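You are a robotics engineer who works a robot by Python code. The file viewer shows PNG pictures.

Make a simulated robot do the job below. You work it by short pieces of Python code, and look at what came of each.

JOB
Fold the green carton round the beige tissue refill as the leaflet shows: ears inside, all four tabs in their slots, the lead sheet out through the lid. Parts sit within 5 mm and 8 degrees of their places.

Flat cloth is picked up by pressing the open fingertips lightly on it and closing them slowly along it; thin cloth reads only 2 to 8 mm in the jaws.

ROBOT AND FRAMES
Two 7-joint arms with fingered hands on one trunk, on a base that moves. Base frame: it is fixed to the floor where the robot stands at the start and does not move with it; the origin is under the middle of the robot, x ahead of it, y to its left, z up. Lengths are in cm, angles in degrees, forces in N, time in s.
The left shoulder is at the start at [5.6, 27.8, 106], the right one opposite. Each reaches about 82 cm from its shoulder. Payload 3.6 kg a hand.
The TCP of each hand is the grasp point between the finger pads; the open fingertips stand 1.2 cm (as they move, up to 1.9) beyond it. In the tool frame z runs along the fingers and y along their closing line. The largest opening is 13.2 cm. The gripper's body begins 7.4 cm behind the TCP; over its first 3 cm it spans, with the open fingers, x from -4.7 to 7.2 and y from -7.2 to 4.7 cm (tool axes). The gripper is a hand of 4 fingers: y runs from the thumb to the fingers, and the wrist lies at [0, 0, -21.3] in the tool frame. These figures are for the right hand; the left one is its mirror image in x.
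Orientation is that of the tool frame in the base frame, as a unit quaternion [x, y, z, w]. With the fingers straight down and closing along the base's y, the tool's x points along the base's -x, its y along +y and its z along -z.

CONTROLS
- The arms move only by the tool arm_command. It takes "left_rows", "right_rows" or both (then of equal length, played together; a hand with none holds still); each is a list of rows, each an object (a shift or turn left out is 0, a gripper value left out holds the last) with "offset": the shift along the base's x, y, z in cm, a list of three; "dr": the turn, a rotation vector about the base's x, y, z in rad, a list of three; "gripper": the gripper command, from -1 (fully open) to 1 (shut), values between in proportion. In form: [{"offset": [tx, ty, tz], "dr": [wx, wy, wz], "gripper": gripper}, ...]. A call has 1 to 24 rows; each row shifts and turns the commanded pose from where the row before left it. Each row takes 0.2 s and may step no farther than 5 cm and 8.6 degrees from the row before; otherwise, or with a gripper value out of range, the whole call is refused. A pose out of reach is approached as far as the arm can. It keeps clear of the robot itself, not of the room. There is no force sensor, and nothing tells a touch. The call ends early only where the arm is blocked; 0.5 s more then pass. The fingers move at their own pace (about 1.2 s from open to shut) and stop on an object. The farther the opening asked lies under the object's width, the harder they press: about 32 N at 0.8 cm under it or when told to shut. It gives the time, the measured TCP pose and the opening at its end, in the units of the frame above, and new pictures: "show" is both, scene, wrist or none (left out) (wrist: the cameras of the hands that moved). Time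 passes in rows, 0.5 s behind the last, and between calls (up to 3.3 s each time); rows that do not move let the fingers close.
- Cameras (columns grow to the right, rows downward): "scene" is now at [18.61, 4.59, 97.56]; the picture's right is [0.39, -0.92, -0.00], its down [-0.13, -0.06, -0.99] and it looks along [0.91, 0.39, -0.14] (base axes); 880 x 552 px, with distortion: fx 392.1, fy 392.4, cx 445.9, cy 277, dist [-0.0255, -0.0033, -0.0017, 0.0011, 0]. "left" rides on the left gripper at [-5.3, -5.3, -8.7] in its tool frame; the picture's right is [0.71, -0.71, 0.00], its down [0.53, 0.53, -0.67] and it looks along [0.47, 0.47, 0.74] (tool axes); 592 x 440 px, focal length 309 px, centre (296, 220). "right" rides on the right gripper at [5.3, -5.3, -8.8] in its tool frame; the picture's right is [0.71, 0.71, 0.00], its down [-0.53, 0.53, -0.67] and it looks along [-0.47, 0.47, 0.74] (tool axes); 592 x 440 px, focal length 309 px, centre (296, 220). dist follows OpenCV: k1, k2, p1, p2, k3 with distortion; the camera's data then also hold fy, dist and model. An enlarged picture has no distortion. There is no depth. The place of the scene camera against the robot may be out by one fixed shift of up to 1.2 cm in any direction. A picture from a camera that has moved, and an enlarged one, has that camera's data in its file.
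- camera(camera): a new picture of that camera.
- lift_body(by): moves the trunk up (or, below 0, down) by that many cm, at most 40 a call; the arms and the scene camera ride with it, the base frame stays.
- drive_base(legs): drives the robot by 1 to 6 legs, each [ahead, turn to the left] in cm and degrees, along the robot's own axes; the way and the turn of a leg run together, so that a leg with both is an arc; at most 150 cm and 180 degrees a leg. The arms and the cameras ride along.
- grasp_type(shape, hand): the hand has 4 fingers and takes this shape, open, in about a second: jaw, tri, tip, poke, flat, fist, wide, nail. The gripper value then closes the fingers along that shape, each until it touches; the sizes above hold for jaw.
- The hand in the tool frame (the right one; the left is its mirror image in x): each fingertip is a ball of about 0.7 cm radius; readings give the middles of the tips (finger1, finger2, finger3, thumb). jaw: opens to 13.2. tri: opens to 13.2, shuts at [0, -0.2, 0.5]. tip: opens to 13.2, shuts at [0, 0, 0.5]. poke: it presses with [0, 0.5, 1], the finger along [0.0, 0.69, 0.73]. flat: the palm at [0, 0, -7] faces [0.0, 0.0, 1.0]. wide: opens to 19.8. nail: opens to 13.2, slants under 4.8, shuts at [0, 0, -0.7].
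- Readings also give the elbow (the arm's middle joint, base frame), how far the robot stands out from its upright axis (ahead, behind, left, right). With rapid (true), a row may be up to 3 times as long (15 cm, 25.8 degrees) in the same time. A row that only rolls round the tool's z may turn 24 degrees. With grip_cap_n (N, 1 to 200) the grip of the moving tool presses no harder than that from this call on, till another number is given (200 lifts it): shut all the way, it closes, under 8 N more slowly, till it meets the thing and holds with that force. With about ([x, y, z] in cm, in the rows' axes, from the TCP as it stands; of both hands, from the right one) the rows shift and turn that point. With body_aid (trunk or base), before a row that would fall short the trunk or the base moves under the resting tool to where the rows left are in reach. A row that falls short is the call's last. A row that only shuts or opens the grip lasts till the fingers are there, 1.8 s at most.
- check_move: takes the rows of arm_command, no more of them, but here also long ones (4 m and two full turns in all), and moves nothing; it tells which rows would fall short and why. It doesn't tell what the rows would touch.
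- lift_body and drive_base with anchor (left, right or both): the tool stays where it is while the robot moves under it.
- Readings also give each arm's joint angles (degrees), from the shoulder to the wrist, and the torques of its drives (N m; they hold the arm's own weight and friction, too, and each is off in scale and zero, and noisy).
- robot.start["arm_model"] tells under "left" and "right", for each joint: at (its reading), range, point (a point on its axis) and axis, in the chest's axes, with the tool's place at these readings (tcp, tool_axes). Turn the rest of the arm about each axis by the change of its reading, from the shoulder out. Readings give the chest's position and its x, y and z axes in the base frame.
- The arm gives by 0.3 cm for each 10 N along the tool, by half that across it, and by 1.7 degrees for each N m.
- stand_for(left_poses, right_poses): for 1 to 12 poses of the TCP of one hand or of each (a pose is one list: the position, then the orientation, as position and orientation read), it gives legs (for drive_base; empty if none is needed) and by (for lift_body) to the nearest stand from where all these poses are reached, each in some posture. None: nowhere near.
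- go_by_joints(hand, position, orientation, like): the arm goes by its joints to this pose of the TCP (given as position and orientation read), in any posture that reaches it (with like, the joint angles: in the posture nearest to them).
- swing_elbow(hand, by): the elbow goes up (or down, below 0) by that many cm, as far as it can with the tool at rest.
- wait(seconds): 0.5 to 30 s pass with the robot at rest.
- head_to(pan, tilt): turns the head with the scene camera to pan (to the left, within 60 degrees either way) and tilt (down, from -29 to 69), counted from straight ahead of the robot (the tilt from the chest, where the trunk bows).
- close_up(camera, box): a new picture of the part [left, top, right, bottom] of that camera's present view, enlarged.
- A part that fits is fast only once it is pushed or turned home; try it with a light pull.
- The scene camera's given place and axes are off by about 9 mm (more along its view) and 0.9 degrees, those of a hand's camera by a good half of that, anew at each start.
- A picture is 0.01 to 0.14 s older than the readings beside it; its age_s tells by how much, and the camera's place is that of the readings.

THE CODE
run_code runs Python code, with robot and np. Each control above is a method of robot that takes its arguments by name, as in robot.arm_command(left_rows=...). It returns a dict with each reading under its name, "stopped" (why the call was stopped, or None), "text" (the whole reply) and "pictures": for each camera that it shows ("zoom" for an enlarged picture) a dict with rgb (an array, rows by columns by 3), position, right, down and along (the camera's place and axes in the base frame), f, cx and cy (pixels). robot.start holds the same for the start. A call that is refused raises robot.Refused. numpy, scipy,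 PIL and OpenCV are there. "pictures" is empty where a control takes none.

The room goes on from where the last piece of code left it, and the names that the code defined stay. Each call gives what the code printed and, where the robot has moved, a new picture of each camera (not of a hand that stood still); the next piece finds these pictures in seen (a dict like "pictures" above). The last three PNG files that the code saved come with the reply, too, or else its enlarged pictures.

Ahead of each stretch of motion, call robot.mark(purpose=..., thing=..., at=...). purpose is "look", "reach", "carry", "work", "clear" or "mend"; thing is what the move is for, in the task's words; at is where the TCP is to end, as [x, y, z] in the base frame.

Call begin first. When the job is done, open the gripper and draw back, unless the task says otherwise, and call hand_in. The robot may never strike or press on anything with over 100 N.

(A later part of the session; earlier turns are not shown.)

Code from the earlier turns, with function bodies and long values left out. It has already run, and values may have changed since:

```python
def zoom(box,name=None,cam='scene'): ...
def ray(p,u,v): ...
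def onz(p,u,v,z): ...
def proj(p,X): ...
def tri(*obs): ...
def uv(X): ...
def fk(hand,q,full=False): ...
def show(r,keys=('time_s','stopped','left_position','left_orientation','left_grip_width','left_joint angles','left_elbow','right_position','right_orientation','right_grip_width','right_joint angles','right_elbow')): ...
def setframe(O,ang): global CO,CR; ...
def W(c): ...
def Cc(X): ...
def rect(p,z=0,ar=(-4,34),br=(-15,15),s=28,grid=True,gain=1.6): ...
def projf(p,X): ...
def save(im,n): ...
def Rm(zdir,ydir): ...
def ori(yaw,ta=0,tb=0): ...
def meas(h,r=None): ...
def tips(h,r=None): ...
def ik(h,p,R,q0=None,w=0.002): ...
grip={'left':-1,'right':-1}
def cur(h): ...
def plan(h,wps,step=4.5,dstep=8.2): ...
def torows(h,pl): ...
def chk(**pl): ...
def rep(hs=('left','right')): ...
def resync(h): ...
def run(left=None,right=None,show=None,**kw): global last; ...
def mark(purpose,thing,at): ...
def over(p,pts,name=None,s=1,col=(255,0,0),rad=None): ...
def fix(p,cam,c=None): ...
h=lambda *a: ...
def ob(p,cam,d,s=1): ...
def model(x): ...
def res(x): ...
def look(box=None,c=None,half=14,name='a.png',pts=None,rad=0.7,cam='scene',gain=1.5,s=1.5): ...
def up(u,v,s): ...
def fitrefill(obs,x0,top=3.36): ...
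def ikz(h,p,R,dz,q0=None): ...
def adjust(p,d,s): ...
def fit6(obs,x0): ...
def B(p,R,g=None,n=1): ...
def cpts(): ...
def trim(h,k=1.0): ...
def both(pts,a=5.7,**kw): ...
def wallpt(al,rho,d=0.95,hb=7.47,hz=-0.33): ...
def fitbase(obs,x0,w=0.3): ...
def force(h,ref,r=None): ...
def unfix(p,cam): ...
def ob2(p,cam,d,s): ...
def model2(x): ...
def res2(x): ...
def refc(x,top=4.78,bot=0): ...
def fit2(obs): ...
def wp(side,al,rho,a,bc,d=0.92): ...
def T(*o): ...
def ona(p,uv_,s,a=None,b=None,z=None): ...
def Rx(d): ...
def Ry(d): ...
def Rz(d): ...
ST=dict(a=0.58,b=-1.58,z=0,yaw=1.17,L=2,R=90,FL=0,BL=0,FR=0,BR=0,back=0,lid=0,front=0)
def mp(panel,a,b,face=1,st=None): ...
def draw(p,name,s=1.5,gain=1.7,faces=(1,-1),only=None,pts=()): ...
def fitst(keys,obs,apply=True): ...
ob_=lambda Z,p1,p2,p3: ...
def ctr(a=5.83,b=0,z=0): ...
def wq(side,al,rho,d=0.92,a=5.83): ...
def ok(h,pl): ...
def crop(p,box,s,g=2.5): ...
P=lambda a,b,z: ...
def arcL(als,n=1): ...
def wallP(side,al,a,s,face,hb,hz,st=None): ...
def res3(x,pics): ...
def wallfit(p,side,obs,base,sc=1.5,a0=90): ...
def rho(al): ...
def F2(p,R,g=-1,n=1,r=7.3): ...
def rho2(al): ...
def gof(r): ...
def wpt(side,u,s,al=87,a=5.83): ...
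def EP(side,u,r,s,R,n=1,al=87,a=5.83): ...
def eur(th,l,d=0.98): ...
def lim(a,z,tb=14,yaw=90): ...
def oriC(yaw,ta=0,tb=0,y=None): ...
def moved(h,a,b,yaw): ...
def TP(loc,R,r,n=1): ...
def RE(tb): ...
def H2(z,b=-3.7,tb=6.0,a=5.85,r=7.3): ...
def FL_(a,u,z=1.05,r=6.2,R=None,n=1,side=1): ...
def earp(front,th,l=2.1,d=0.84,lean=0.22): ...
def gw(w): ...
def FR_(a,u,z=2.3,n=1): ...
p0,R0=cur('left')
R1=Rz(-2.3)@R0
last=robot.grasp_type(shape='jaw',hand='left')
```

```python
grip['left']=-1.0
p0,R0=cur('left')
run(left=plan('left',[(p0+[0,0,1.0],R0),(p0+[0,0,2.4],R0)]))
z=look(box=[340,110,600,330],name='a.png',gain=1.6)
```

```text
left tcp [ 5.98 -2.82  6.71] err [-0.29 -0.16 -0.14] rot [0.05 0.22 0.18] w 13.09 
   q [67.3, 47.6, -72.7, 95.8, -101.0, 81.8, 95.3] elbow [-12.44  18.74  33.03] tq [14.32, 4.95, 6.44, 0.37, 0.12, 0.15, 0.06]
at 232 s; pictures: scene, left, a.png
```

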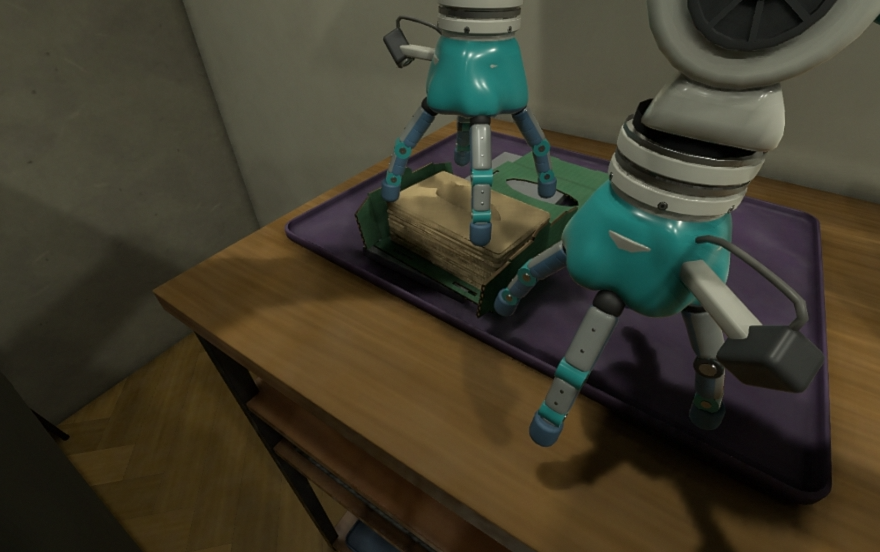

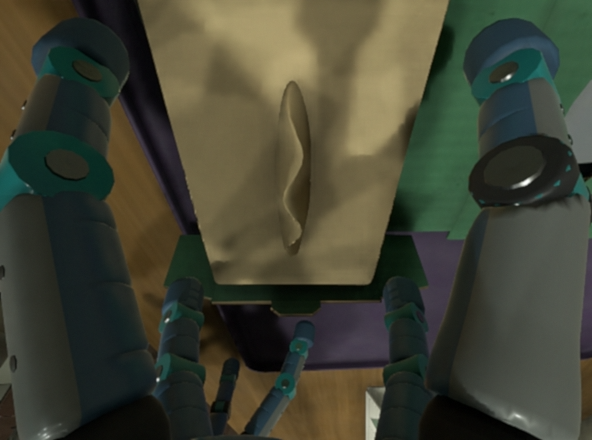

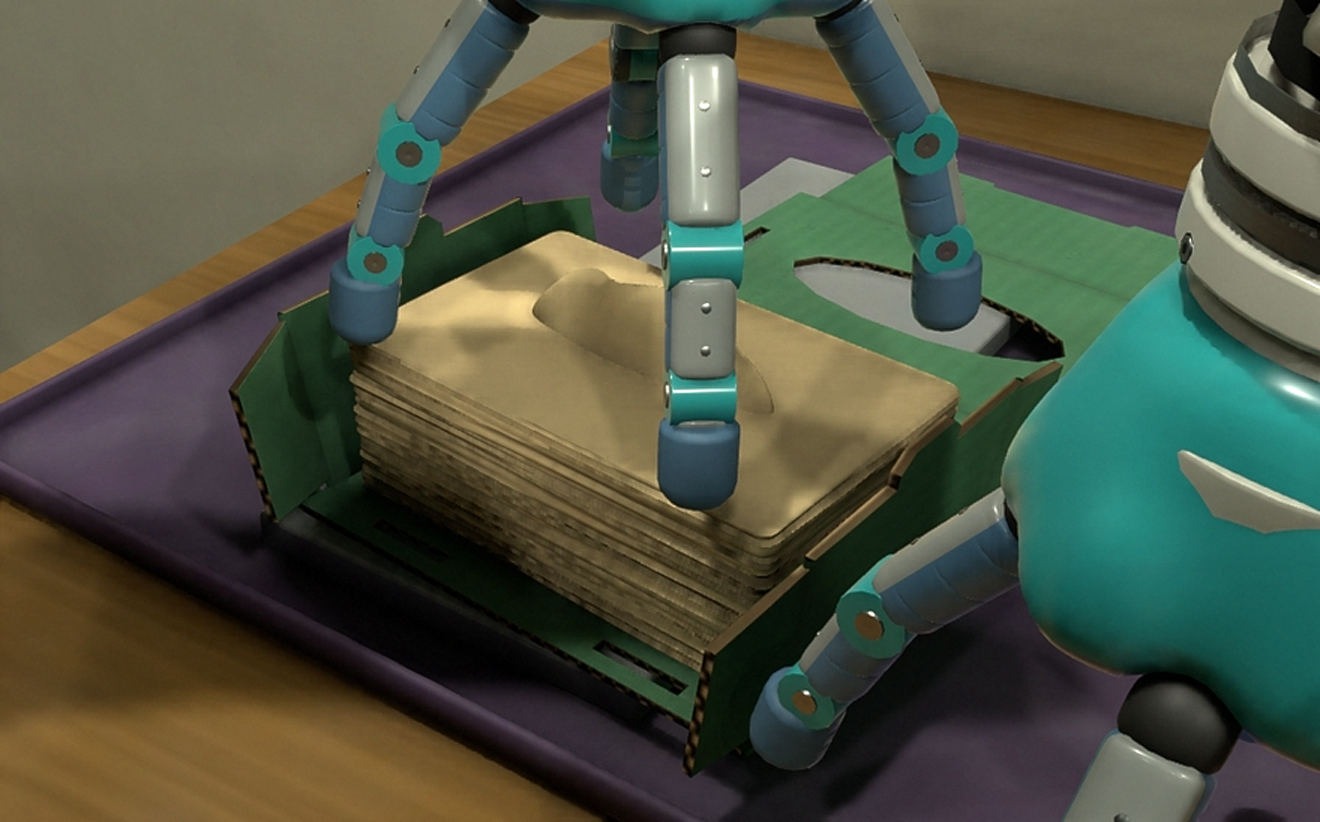

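```python
obs=[(z,'r2',up(562,226,1.5)),(z,'r3',up(964,383,1.5)),(z,'r4',up(771,543,1.5)),(z,'r1b',up(360,479,1.5))]
x=fit6(obs,np.array([5.95,-2.6,0,0,0,-4.8,4.34,6.88,4.8])); print(x.round(2), Rz(-ST['yaw'])@(x[:3]-[ST['a'],ST['b'],0]))
RH4=oriC(225,0,0); RRe=oriC(90,0,2)
mark('reach','top of the refill',TP((5.95,0.6,4.9),RH4,4.5)[0])
run(left=plan('left',[TP((6.05,0.3,6.5),RH4,5.8),TP((6.05,0.6,6.4),RH4,4.5),TP((6.05,0.6,6.2),RH4,4.5,3)]),right=plan('right',[FR_(-1.2,-1.2,n=5)]),grip_cap_n=10); refL=last
print(last['left_fingertips'])
if max(np.linalg.norm(np.array(last['left_fingertips'])[:,:2],axis=1))<5.0:
    run(left=plan('left',[TP((6.05,0.6,5.4),RH4,4.5),TP((6.05,0.6,4.65),RH4,4.5)]))
    print(force('left',refL),tips('left'),last['left_fingertips'],tips('right')[1])
z=look(box=[340,110,600,330],name='a.png',gain=1.4)
```

```text
[-0.02  0.01  0.03  0.   -0.02 -0.01  0.01  0.  ]
[ 6.16 -2.53  0.23  0.82 -0.06 -4.38  4.45  6.76  4.55] [6.03 0.08 0.23]
left tcp [ 6.12 -2.06  6.51] err [-0.1  -0.04 -0.19] rot [ 0.13  0.09 -0.19] w 7.5 
   q [66.8, 48.5, -72.7, 96.1, -101.0, 81.5, 95.1] elbow [-12.63  19.48  32.99] tq [13.9, 5.63, 6.14, 0.51, 0.02, 0.09, 0.09]
right tcp [ -2.43 -17.94   2.58] err [-0.02  0.13  0.04] rot [-0.24  0.16  0.27] w 13.17 
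   q [75.7, 9.3, -83.3, 83.7, 74.3, -77.9, 10.1] elbow [ -2.57 -46.94  29.87] tq [13.02, 1.95, 5.03, 0.78, 0.04, -0.11, -0.01]
[[-3.85, -0.04, 0.48], [0.01, 3.97, 0.53], [3.83, 0.01, 0.51], [0.01, -4.8, 0.52]]
left tcp [ 6.11 -2.    6.06] err [-0.11  0.02  0.91] rot [-0.13 -0.09 -0.12] w 7.49 
   q [66.1, 48.0, -72.8, 95.3, -101.7, 80.7, 94.8] elbow [-12.93  19.41  32.56] tq [6.96, 3.32, 0.91, -0.29, -0.23, -0.69, 0.26]
[-2.99  2.37 19.51] [[ 3.31  1.32  5.6 ]
 [ 2.76 -4.8   5.58]
 [ 8.83 -5.27  5.47]
 [ 9.55  0.98  5.46]] [[-4.34, 0.0, 0.45], [-0.01, 4.36, 0.48], [4.26, 0.02, 0.6], [-0.06, -4.55, 0.6]] [ -2.06 -10.69   2.24]
at 234 s; pictures: scene, right, left, a.png
```

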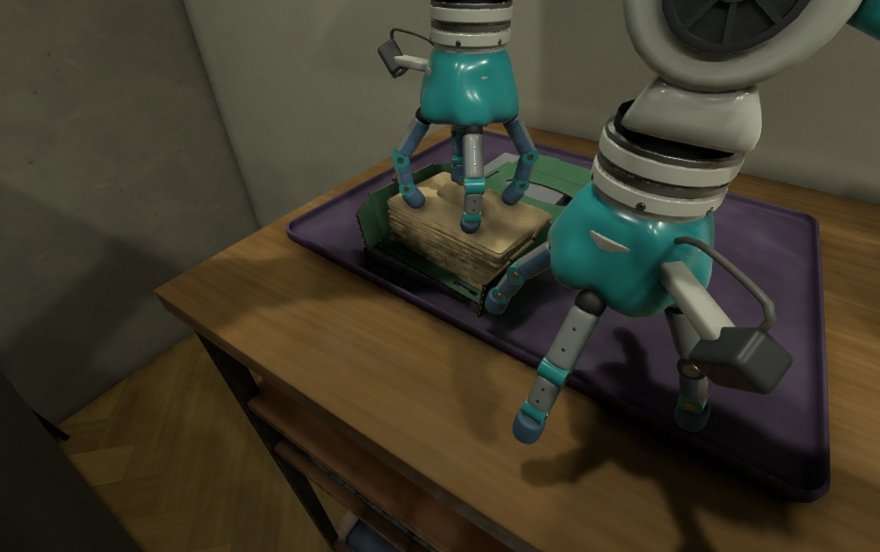

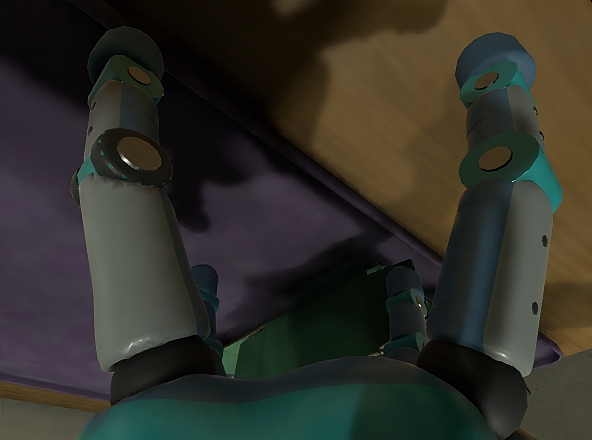

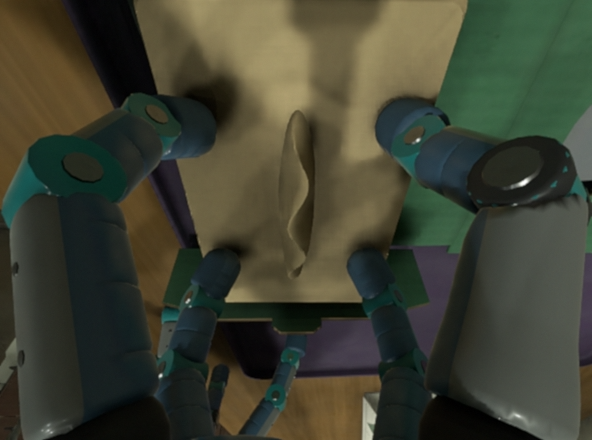

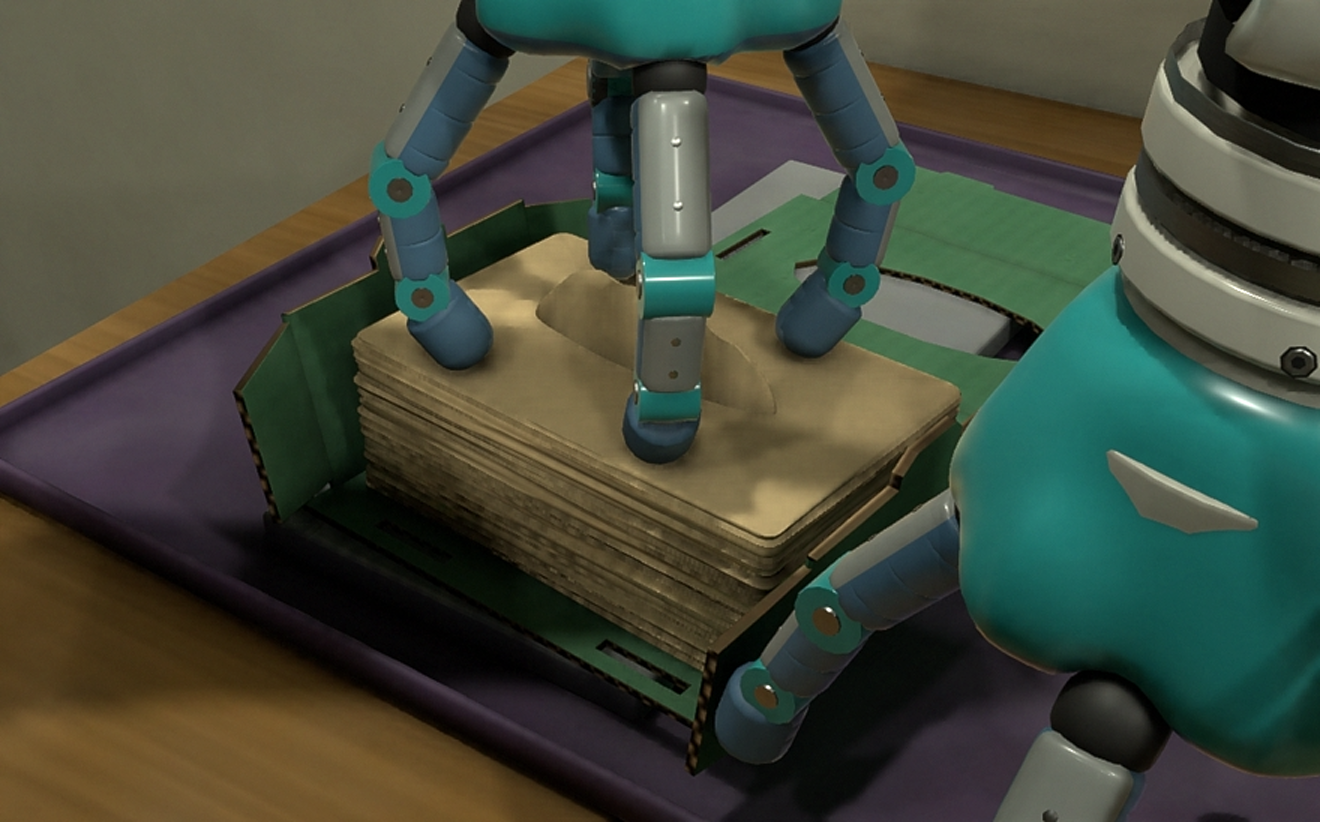

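```python
print(last['right_fingertips'])
def loc(p): return Rz(-ST['yaw'])@(np.array(p)-[ST['a'],ST['b'],0])
print(loc(tips('right')[1]))
def earq(front,th,l=2.1):
    t=np.radians(th); c,s=np.cos(t),np.sin(t)
    ro=l*c+0.62*s; u=l*s-0.84*c+np.interp(th,[0,75,95],[0.28,0.28,0.0])+0.55*max(c,0)
    return (0.96-ro if front else 10.69+ro),u
da=0.2
pts=[(-1.0-da+0.05,-0.5)]+[earq(1,th) for th in (0,10,20,30,40,50,60)]
pr_=plan('right',[FR_(a+da,u) for a,u in pts]); print(ok('right',pr_),np.round(pts,2))
mark('work','front right ear',pr_[-1][0]); refR=last
run(right=pr_,grip_cap_n=200)
print(force('right',refR),last['right_fingertips'],loc(tips('right')[1]))
z=look(box=[400,170,580,330],name='a.png',gain=1.8)
pl=look(box=[120,200,472,440],cam='left',name='c.png',gain=2.2)
```

```text
[[7.22, -0.02, 0.45], [-0.01, 7.33, 0.53], [-7.31, -0.04, 0.47], [-0.02, -7.25, 0.67]]
[-1.47 -8.73  2.24]
OK [[-1.15 -0.5 ]
 [-1.14 -0.01]
 [-1.22  0.36]
 [-1.23  0.73]
 [-1.17  1.08]
 [-1.05  1.41]
 [-0.86  1.7 ]
 [-0.63  1.95]]
right tcp [ -1.53 -15.02   2.67] err [-0.15 -0.03  0.13] rot [-0.35  0.13  0.49] w 13.18 
   q [76.9, 3.3, -82.2, 73.8, 75.5, -77.9, 5.8] elbow [ -3.52 -43.51  29.85] tq [14.06, 2.02, 5.51, -0.01, -0.29, 0.24, 0.11]
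[-2.1  -1.34 -0.66] [[7.22, -0.02, 0.45], [0.02, 7.48, 0.37], [-7.31, -0.04, 0.47], [-0.02, -7.25, 0.67]] [-0.66 -5.52  2.51]
at 236 s; pictures: scene, right, a.png, c.png
```

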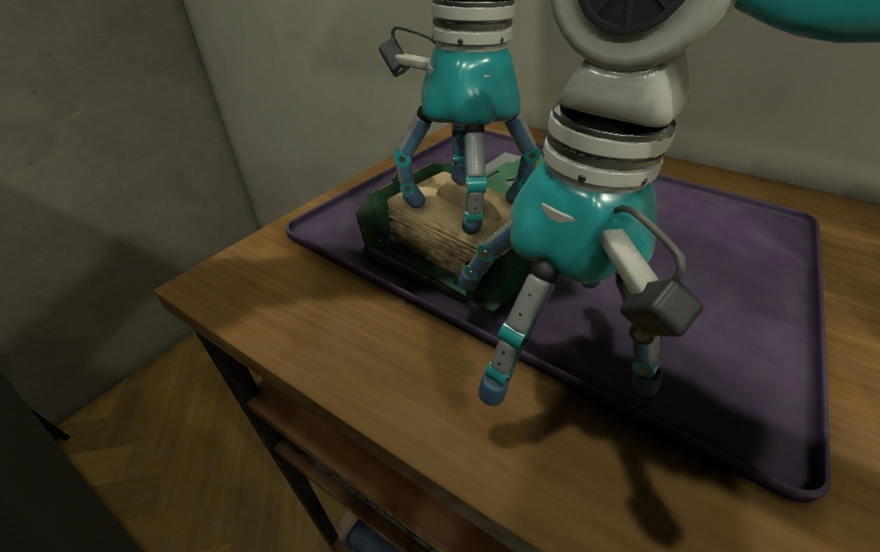

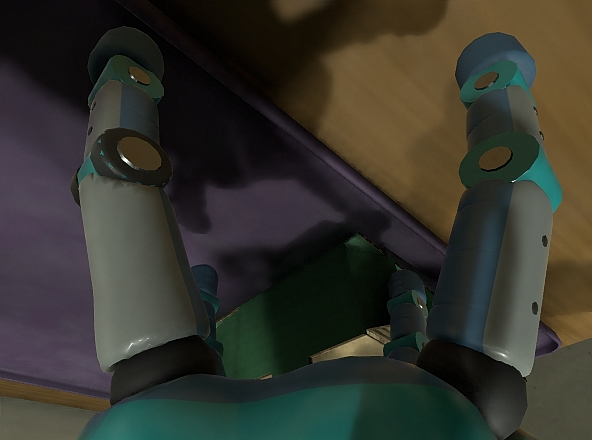

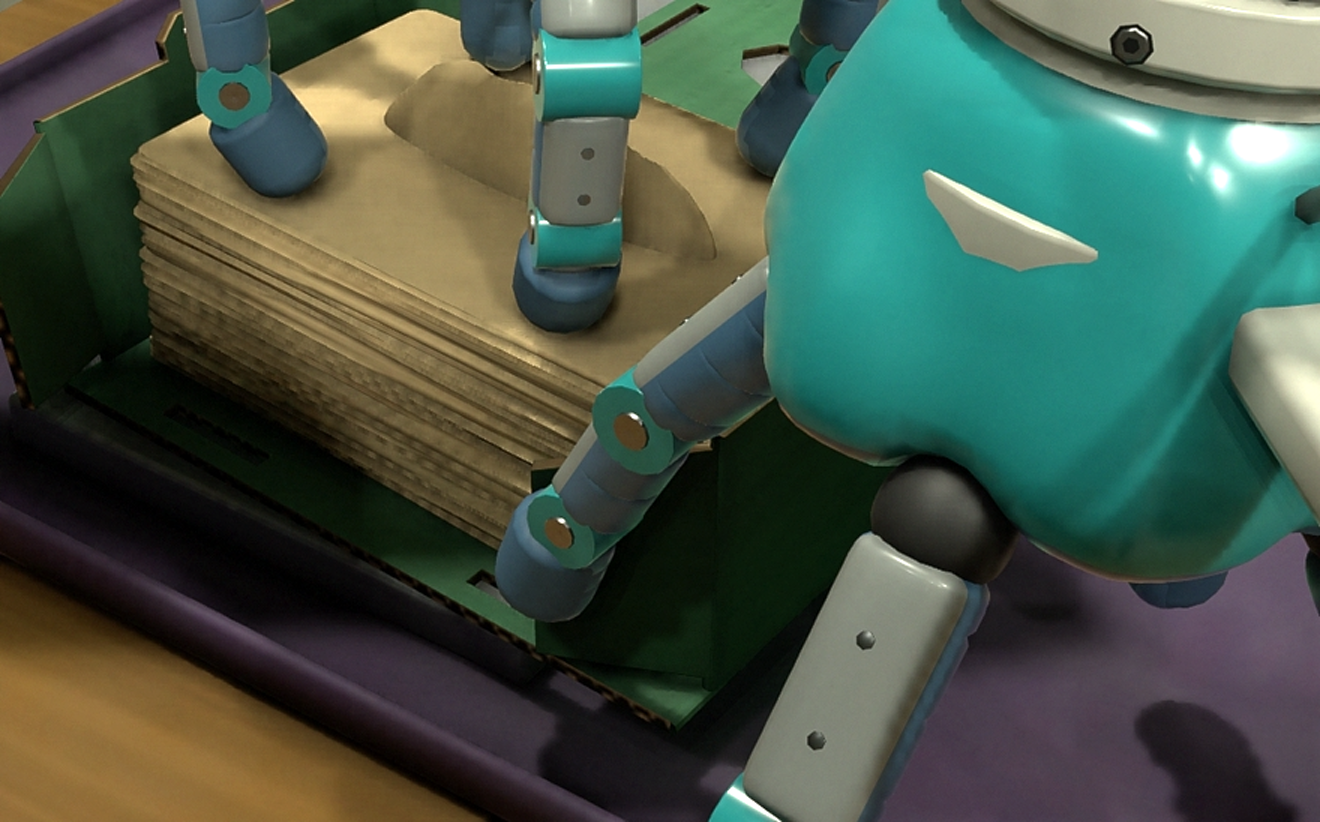

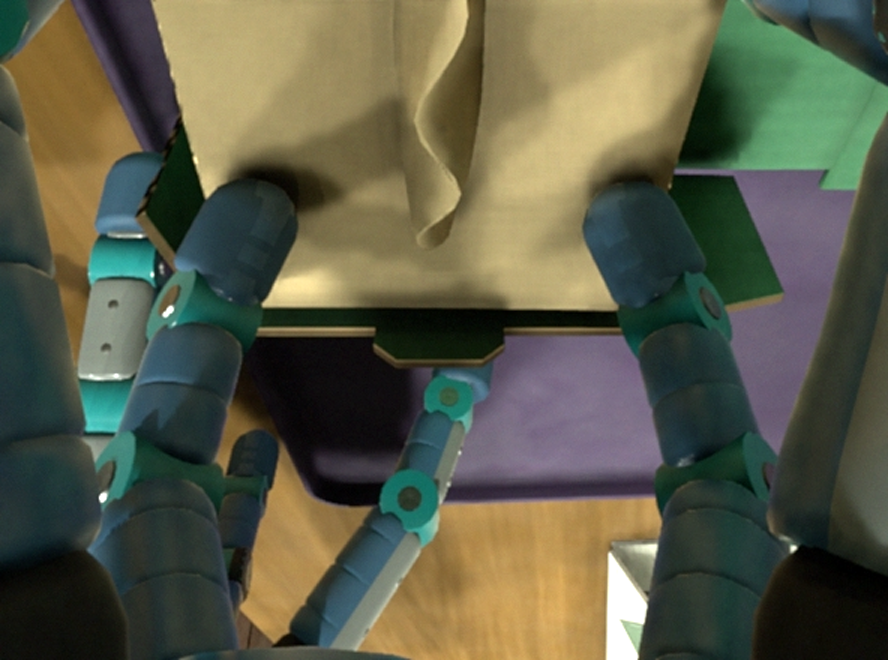

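```python
pr_=plan('right',[FR_(a,u) for a,u in [(-0.05,2.0),(0.35,2.05),(0.68,2.0)]])
run(right=pr_)
print(force('right',refR),loc(tips('right')[1]))
pl0=look(box=[120,200,472,440],cam='left',name='b.png',gain=2.2)
last=robot.wait(seconds=5)
pr_=plan('right',[FR_(a,u) for a,u in [(0.0,2.0),(-0.9,1.8),(-1.7,0.8),(-1.6,-1.0)]])
mark('reach','rear right ear',FR_(12.8,-1.3)[0])
run(right=pr_)
z=look(box=[400,170,580,330],name='a.png',gain=1.8)
pl=look(box=[120,200,472,440],cam='left',name='c.png',gain=2.2)
```

```text
right tcp [ -0.36 -15.1    2.62] err [-0.09 -0.07  0.08] rot [-0.08 -0.05  0.73] w 13.19 
   q [77.1, 3.2, -81.7, 71.4, 75.9, -77.7, 3.3] elbow [ -3.55 -43.83  30.24] tq [14.1, 3.58, 5.04, -0.91, -0.43, -0.12, 0.1]
[-3.12  0.53 -0.34] [ 0.48 -5.5   2.5 ]
right tcp [ -2.78 -17.94   2.74] err [ 0.01 -0.11  0.2 ] rot [-0.2  -0.06  0.26] w 13.2 
   q [76.2, 8.8, -83.7, 83.7, 74.7, -77.7, 10.7] elbow [ -2.42 -46.5   29.89] tq [12.82, 1.34, 5.09, 0.08, 0.12, 0.03, -0.08]
at 244 s; pictures: scene, right, b.png, a.png, c.png
```

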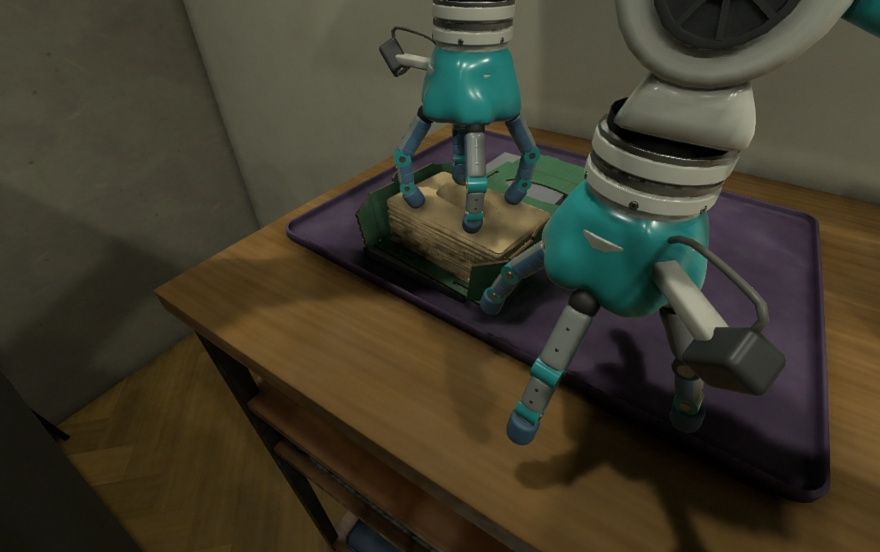

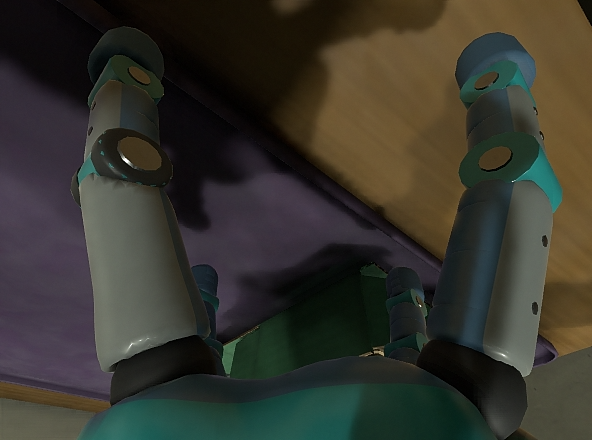

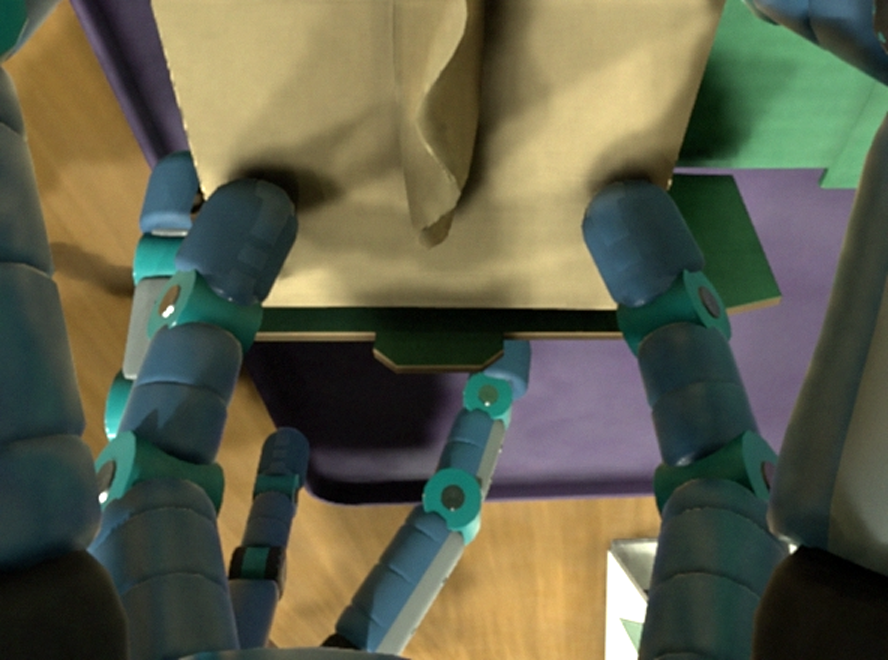

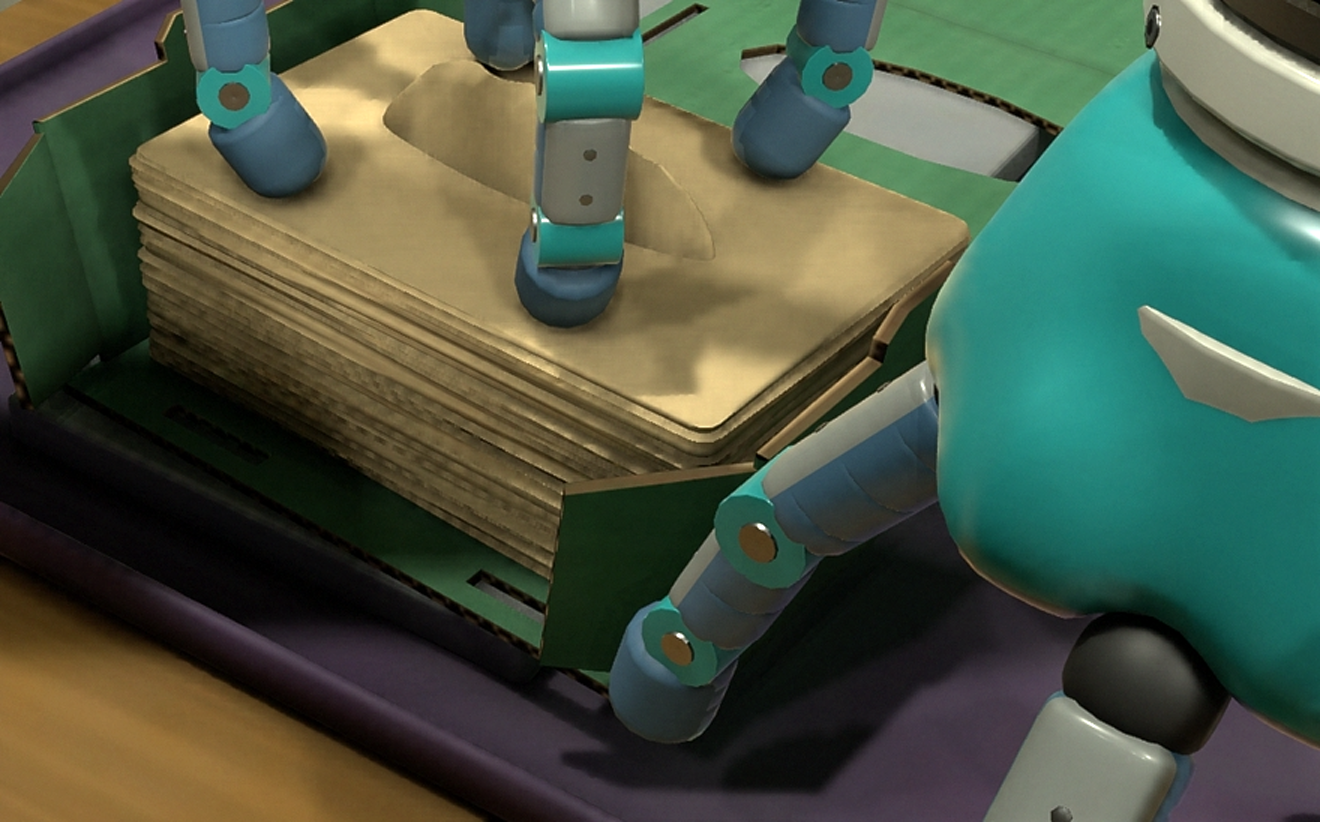

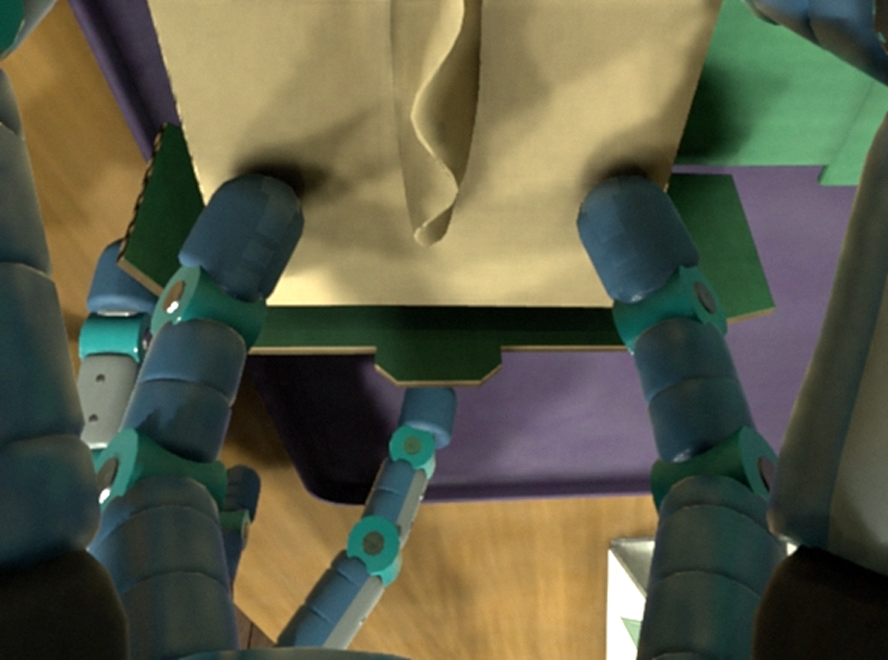

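```python
obs=[(z,('base',0.9,-2.65,1),(478,569),1.5),(z,('base',0.52,-2.65,1),(465,582),1.5),(z,('FR',-1.9,-12.06,-1),(563,494),1.5),(z,('FR',-1.9,-8.19,-1),(539,664),1.5),(z,('R',0.96,-12.95,1),(755,452),1.5),(z,('R',4.45,-12.95,-1),(884,361),1.5),(z,('L',0.96,12.95,1),(40,126),1.5),(z,('FL',-1.9,8.19,1),(30,406),1.5),(z,('base',0,7.6,1),(66,386),1.5),(pl,('FR',-1.9,-12.06,1),(122,262),1.5),(pl,('FR',-1.9,-8.19,1),(166,125),1.5),(pl,('lid',16.46,-8.32,1),(820,184),1.5),(pl,('R',4.85,-13.7,1),(398,381),1.5)]
ST['FR']=60
fitst(['a','b','yaw','R','FR','L'],obs)
```

```text
res [-1.5 -0.7 -1.5 -2.5  3.9  5.6  0.4  3.8 -2.4  4.6 -1.   5.   0.  -0.8
 -1.   1.2 -0.8 -4.7  7.3 -3.6  6.  -2.1 -0.3 -1.2 -1.3 -6.2]
{'a': 0.17, 'b': -2.04, 'yaw': -4.79, 'R': 84.33, 'FR': 48.75, 'L': 78.47}
at 244 s; pictures: none, as the robot has not moved
```

```python
da=0.15
RRe=oriC(90,0,3)
pts=[(1.0,-1.9),(5.5,-2.0),(10.0,-2.0),(12.3,-1.7),(12.75,-1.1),(12.8,-0.5)]+[earq(0,th) for th in (0,10,20,30,42,54,66)]+[(11.75,2.0)]
pr_=plan('right',[FR_(a+da,u,2.2) for a,u in pts]); print(ok('right',pr_),len(pr_))
print(ok('right',plan('right',[FR_(a+da,u,2.2) for a,u in pts+[(11.1,2.0)]])))
```

```text
OK 15
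OK
at 244 s; pictures: scene
```

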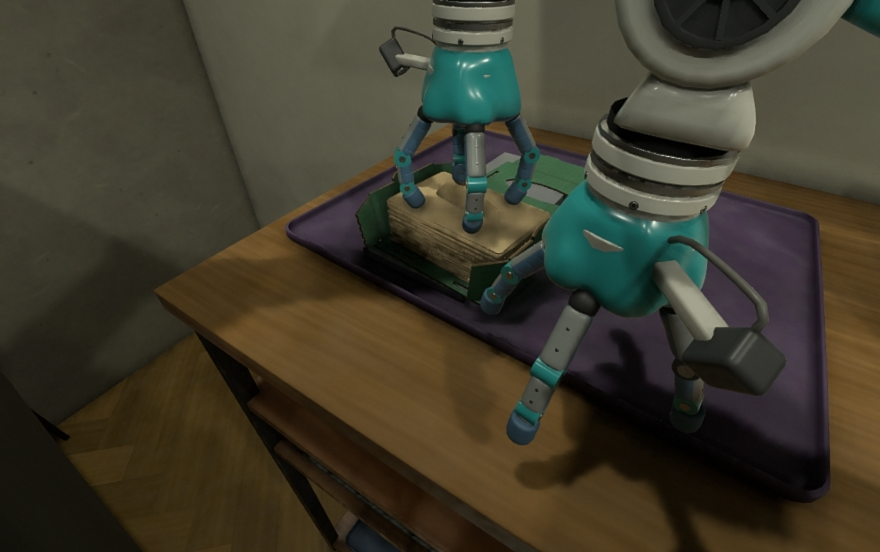

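```python
run(right=pr_[:6]); refR=last
print(loc(tips('right')[1]))
mark('work','rear right ear',pr_[-1][0])
run(right=pr_[6:])
print(force('right',refR),loc(tips('right')[1]))
pl0=look(box=[120,200,472,440],cam='left',name='b.png',gain=2.2)
pr0=look(box=[200,150,500,372],cam='right',name='c.png',gain=2.2)
```

```text
right tcp [ 11.66 -19.22   2.36] err [-0.03 -0.14  0.04] rot [-0.12 -0.12  0.24] w 13.2 
   q [77.5, 3.9, -77.9, 47.2, 80.7, -74.9, -22.1] elbow [ -3.55 -44.05  30.42] tq [14.81, 3.07, 3.45, 0.46, -0.04, 0.02, 0.0]
[12.86 -8.85  2.22]
right tcp [ 11.07 -15.99   2.31] err [ 0.12 -0.08 -0.01] rot [-0.23 -0.14 -0.01] w 13.18 
   q [79.2, -4.0, -76.8, 36.5, 80.7, -74.8, -24.5] elbow [ -5.16 -40.23  30.62] tq [14.61, 0.96, 3.73, 0.71, 0.57, -0.1, -0.2]
[ 2.62 -0.81  0.07] [12.02 -5.14  2.33]
at 248 s; pictures: scene, right, b.png, c.png
```

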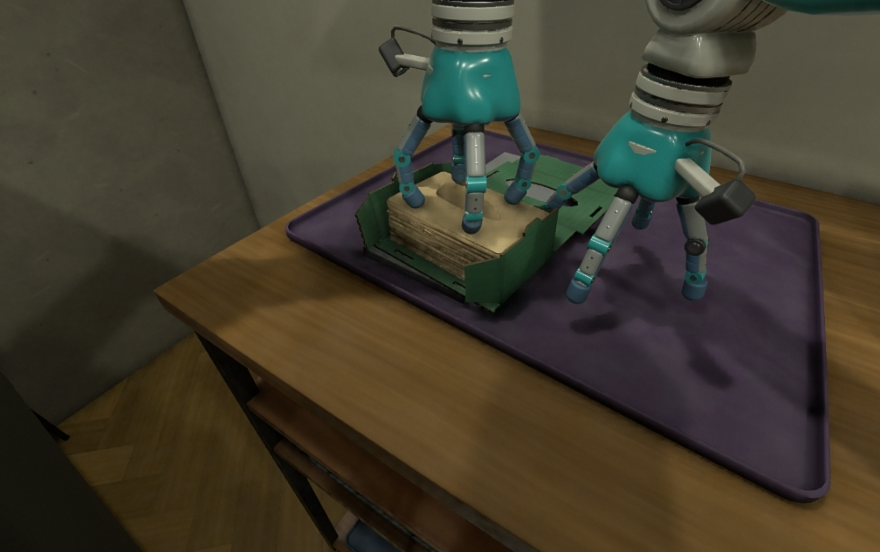

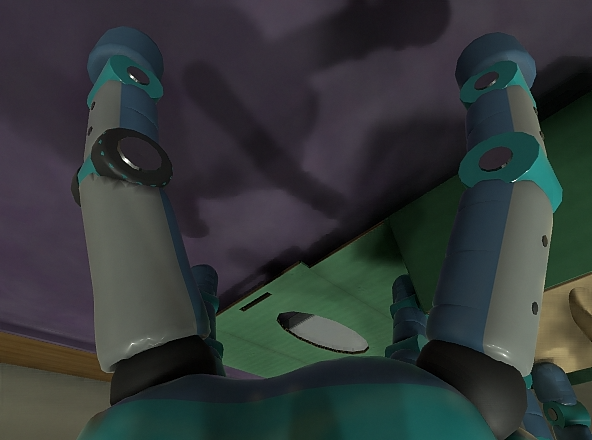

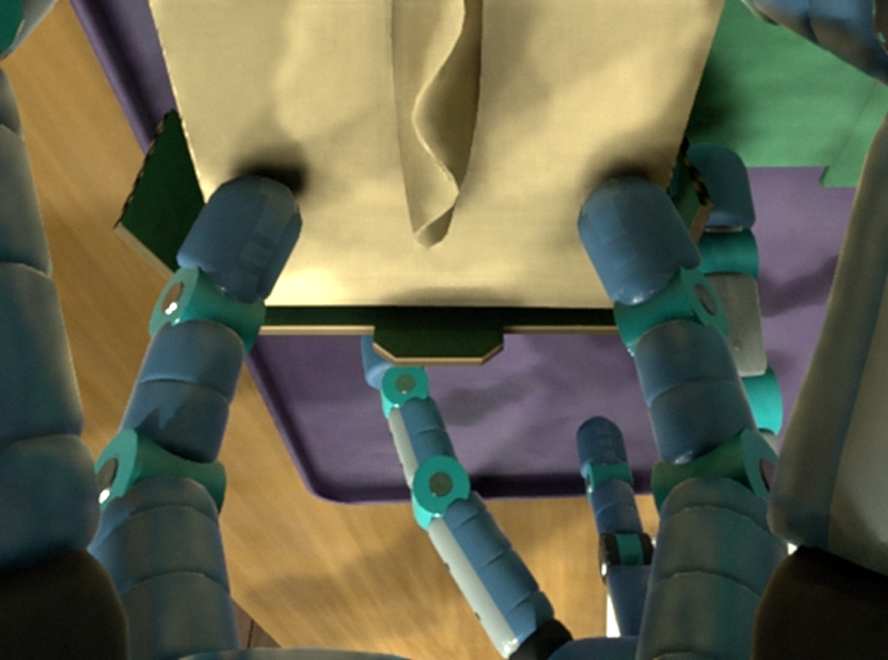

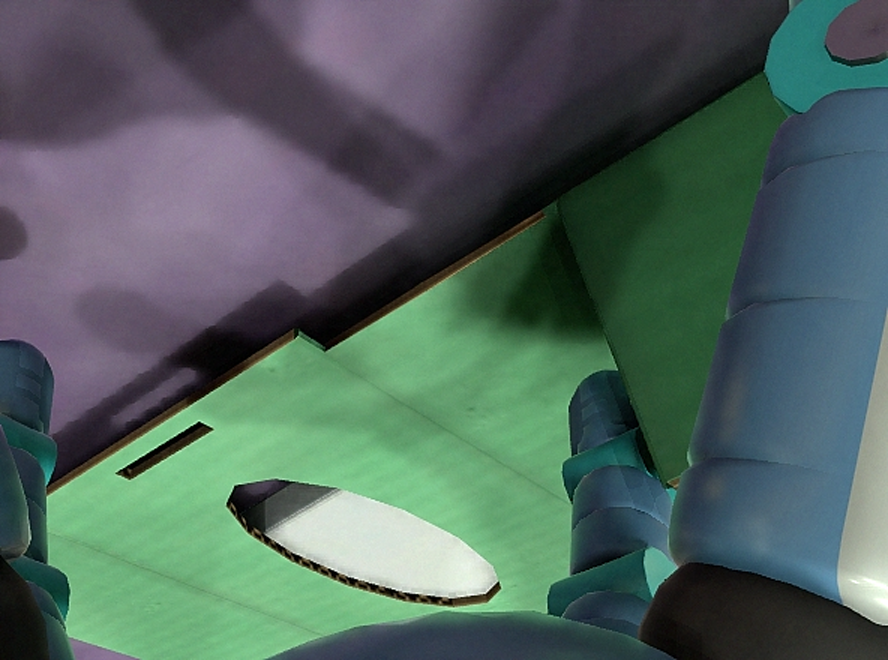

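```python
pr_=plan('right',[FR_(11.4,1.9,2.2),FR_(10.9,1.8,2.2)])
run(right=pr_)
print(force('right',refR),loc(tips('right')[1]))
last=robot.wait(seconds=9)
pl0=look(box=[120,200,472,440],cam='left',name='b.png',gain=2.2)
z=look(box=[420,150,600,330],name='a.png',gain=1.8)
```

```text
right tcp [ 10.31 -16.12   2.5 ] err [ 0.37 -0.1   0.18] rot [ 0.14 -0.16 -0.62] w 13.17 
   q [79.3, -1.6, -79.1, 42.1, 82.2, -74.1, -20.5] elbow [ -4.89 -40.92  30.84] tq [12.16, -0.51, 2.63, 2.47, 1.04, -0.75, -0.43]
[6.59 0.59 2.79] [11.41 -5.69  2.51]
at 258 s; pictures: scene, right, b.png, a.png
```

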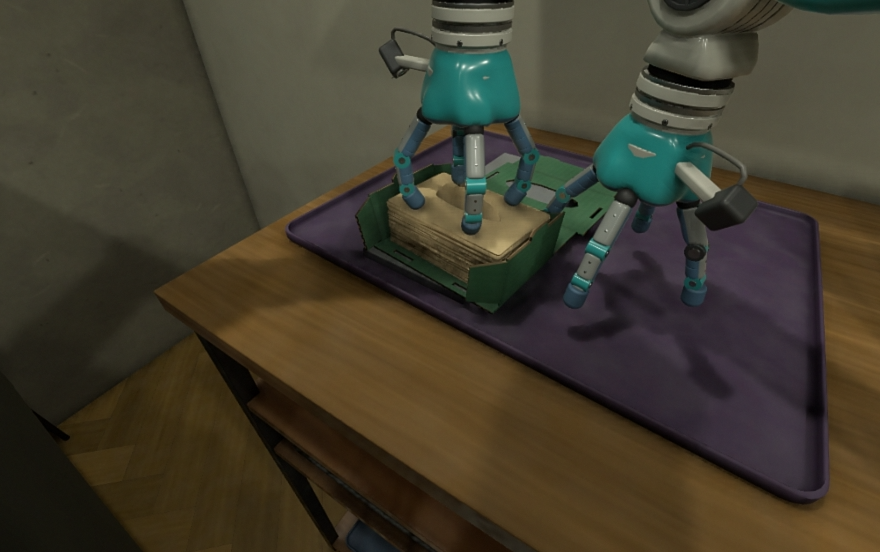

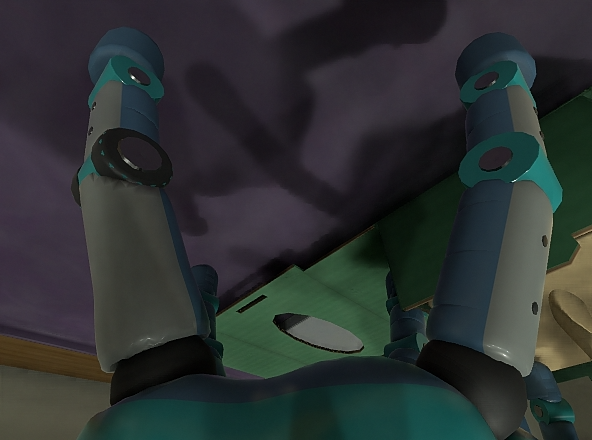

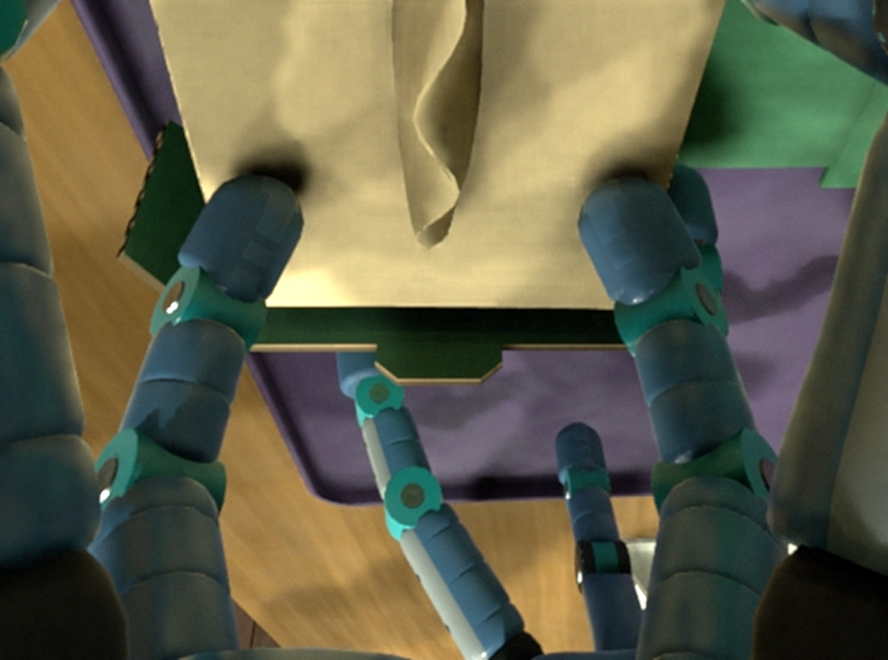

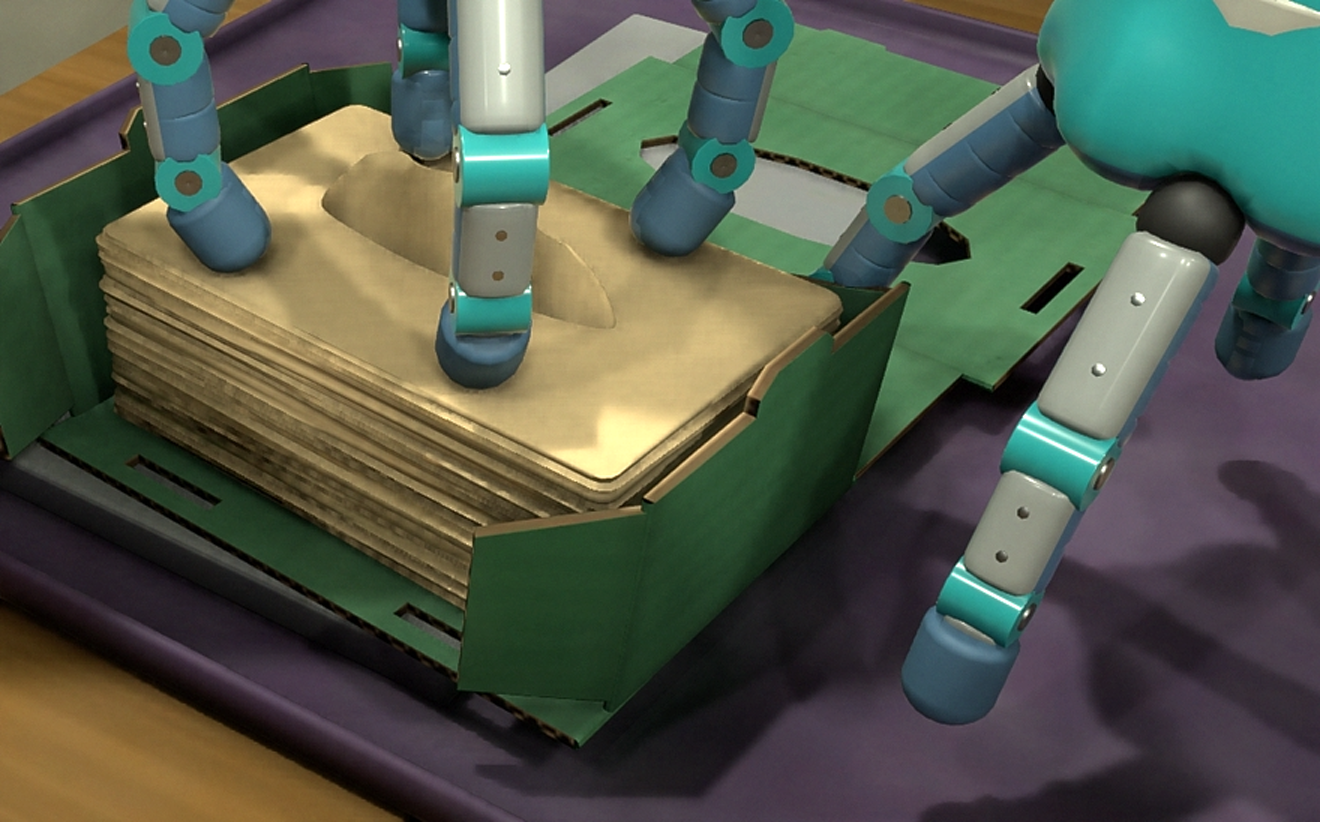

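```python
def H3(z,b=-2.2,tb=13.0,a=5.95,r=5.4):
    R=oriC(135,0,tb); mid=R@np.array([-r/2,r/2,0.5]); return (ctr(a,b,z)-mid,R,gof(r),1)
RLe=oriC(270,0,0)
def FLo(a,u,z=2.3,n=1): return FL_(a,u,z,7.3,RLe,n,1)
p0,R0=cur('left')
pl_=plan('left',[(p0+[0,0,1.2],R0,None,2),(p0+[0,0,3.2],R0),(ctr(4.5,6,9.3),oriC(240,0,0),-1),(ctr(1.0,13.5,8.8),oriC(262,0,0),-1),FLo(-1.1,-1.9,6.3),FLo(-1.1,-1.8,3.2),FLo(-1.1,-1.5)])
pr_=plan('right',[FR_(11.6,1.95,2.2),FR_(12.4,1.8,2.2),FR_(13.2,1.5,2.3),FR_(13.9,1.0,3.2),FR_(13.3,0.6,7.2),(ctr(9.5,-11,8.6),oriC(112,0,8),-1),(H3(8.0)[0]+[0.5,-1.5,0],oriC(130,0,12),gof(6.2)),H3(7.2),H3(6.3),H3(6.1)])
print(ok('left',pl_),ok('right',pr_),len(pl_),len(pr_), ok('right',plan('right',[H3(8),H3(4.5)])))
```

```text
OK OK 11 14 OK
at 258 s; pictures: scene
```

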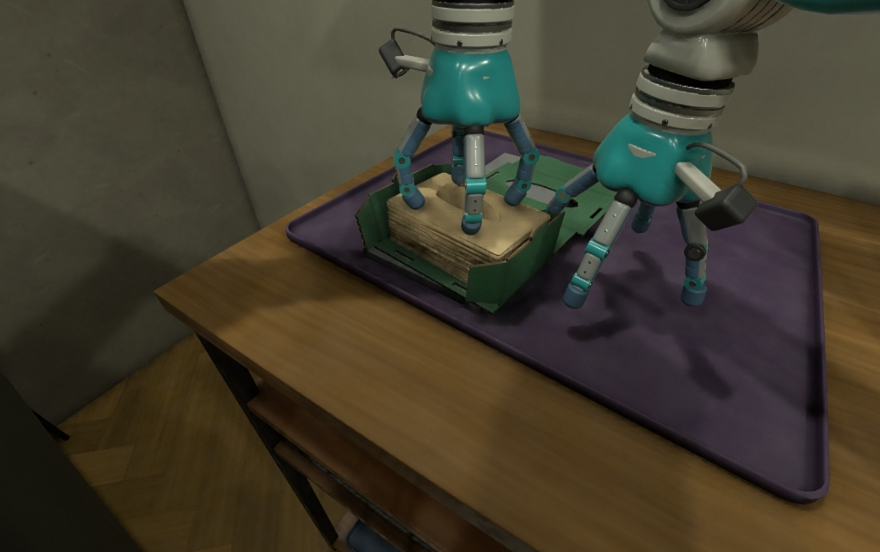

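```python
mark('clear','rear right ear',pr_[3][0])
run(right=pr_[:4])
pl=look(box=[120,200,472,440],cam='left',name='c.png',gain=2.2)
pr2=[pr_[3]]*0+pr_[4:]
pr2=pr2[:2]+[pr2[1]]*0+pr2[2:]
mark('reach','front left ear',pl_[-1][0])
run(left=pl_,right=[pr_[3]]+pr2,grip_cap_n=200); refR=last
print(last['right_fingertips'],last['left_fingertips'])
z=look(box=[320,110,600,330],name='a.png',gain=1.6)
```

```text
right tcp [ 12.89 -16.95   3.51] err [0.02 0.12 0.19] rot [-0.25 -0.03  0.21] w 13.2 
   q [80.8, -3.5, -77.1, 32.8, 83.5, -75.0, -28.9] elbow [ -4.98 -39.81  31.44] tq [14.44, 3.06, 2.91, 0.03, -0.03, -0.08, 0.02]
left tcp [ 0.27 14.33  2.64] err [-0.18 -0.06 -0.16] rot [-0.16  0.2   0.36] w 13.17 
   q [52.3, 71.1, -70.0, 101.7, -100.6, 71.0, 122.5] elbow [-23.1   28.47  33.96] tq [10.97, 7.88, 5.8, 0.48, 0.08, 0.06, 0.11]
right tcp [ 5.61 -8.76  5.87] err [ 0.01 -0.21  0.14] rot [-0.18 -0.08  0.21] w 9.33 
   q [81.3, -3.1, -76.7, 51.7, 81.1, -68.6, -55.6] elbow [ -4.88 -39.85  31.6 ] tq [13.58, 2.56, 3.98, 0.45, -0.01, -0.02, 0.02]
[[5.37, -0.06, 0.58], [-0.02, 5.34, 0.57], [-5.29, 0.05, 0.53], [0.01, -5.23, 0.45]] [[-7.29, 0.01, 0.46], [0.05, 7.24, 0.47], [7.28, 0.08, 0.49], [-0.08, -7.33, 0.57]]
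at 263 s; pictures: scene, right, left, c.png, a.png
```

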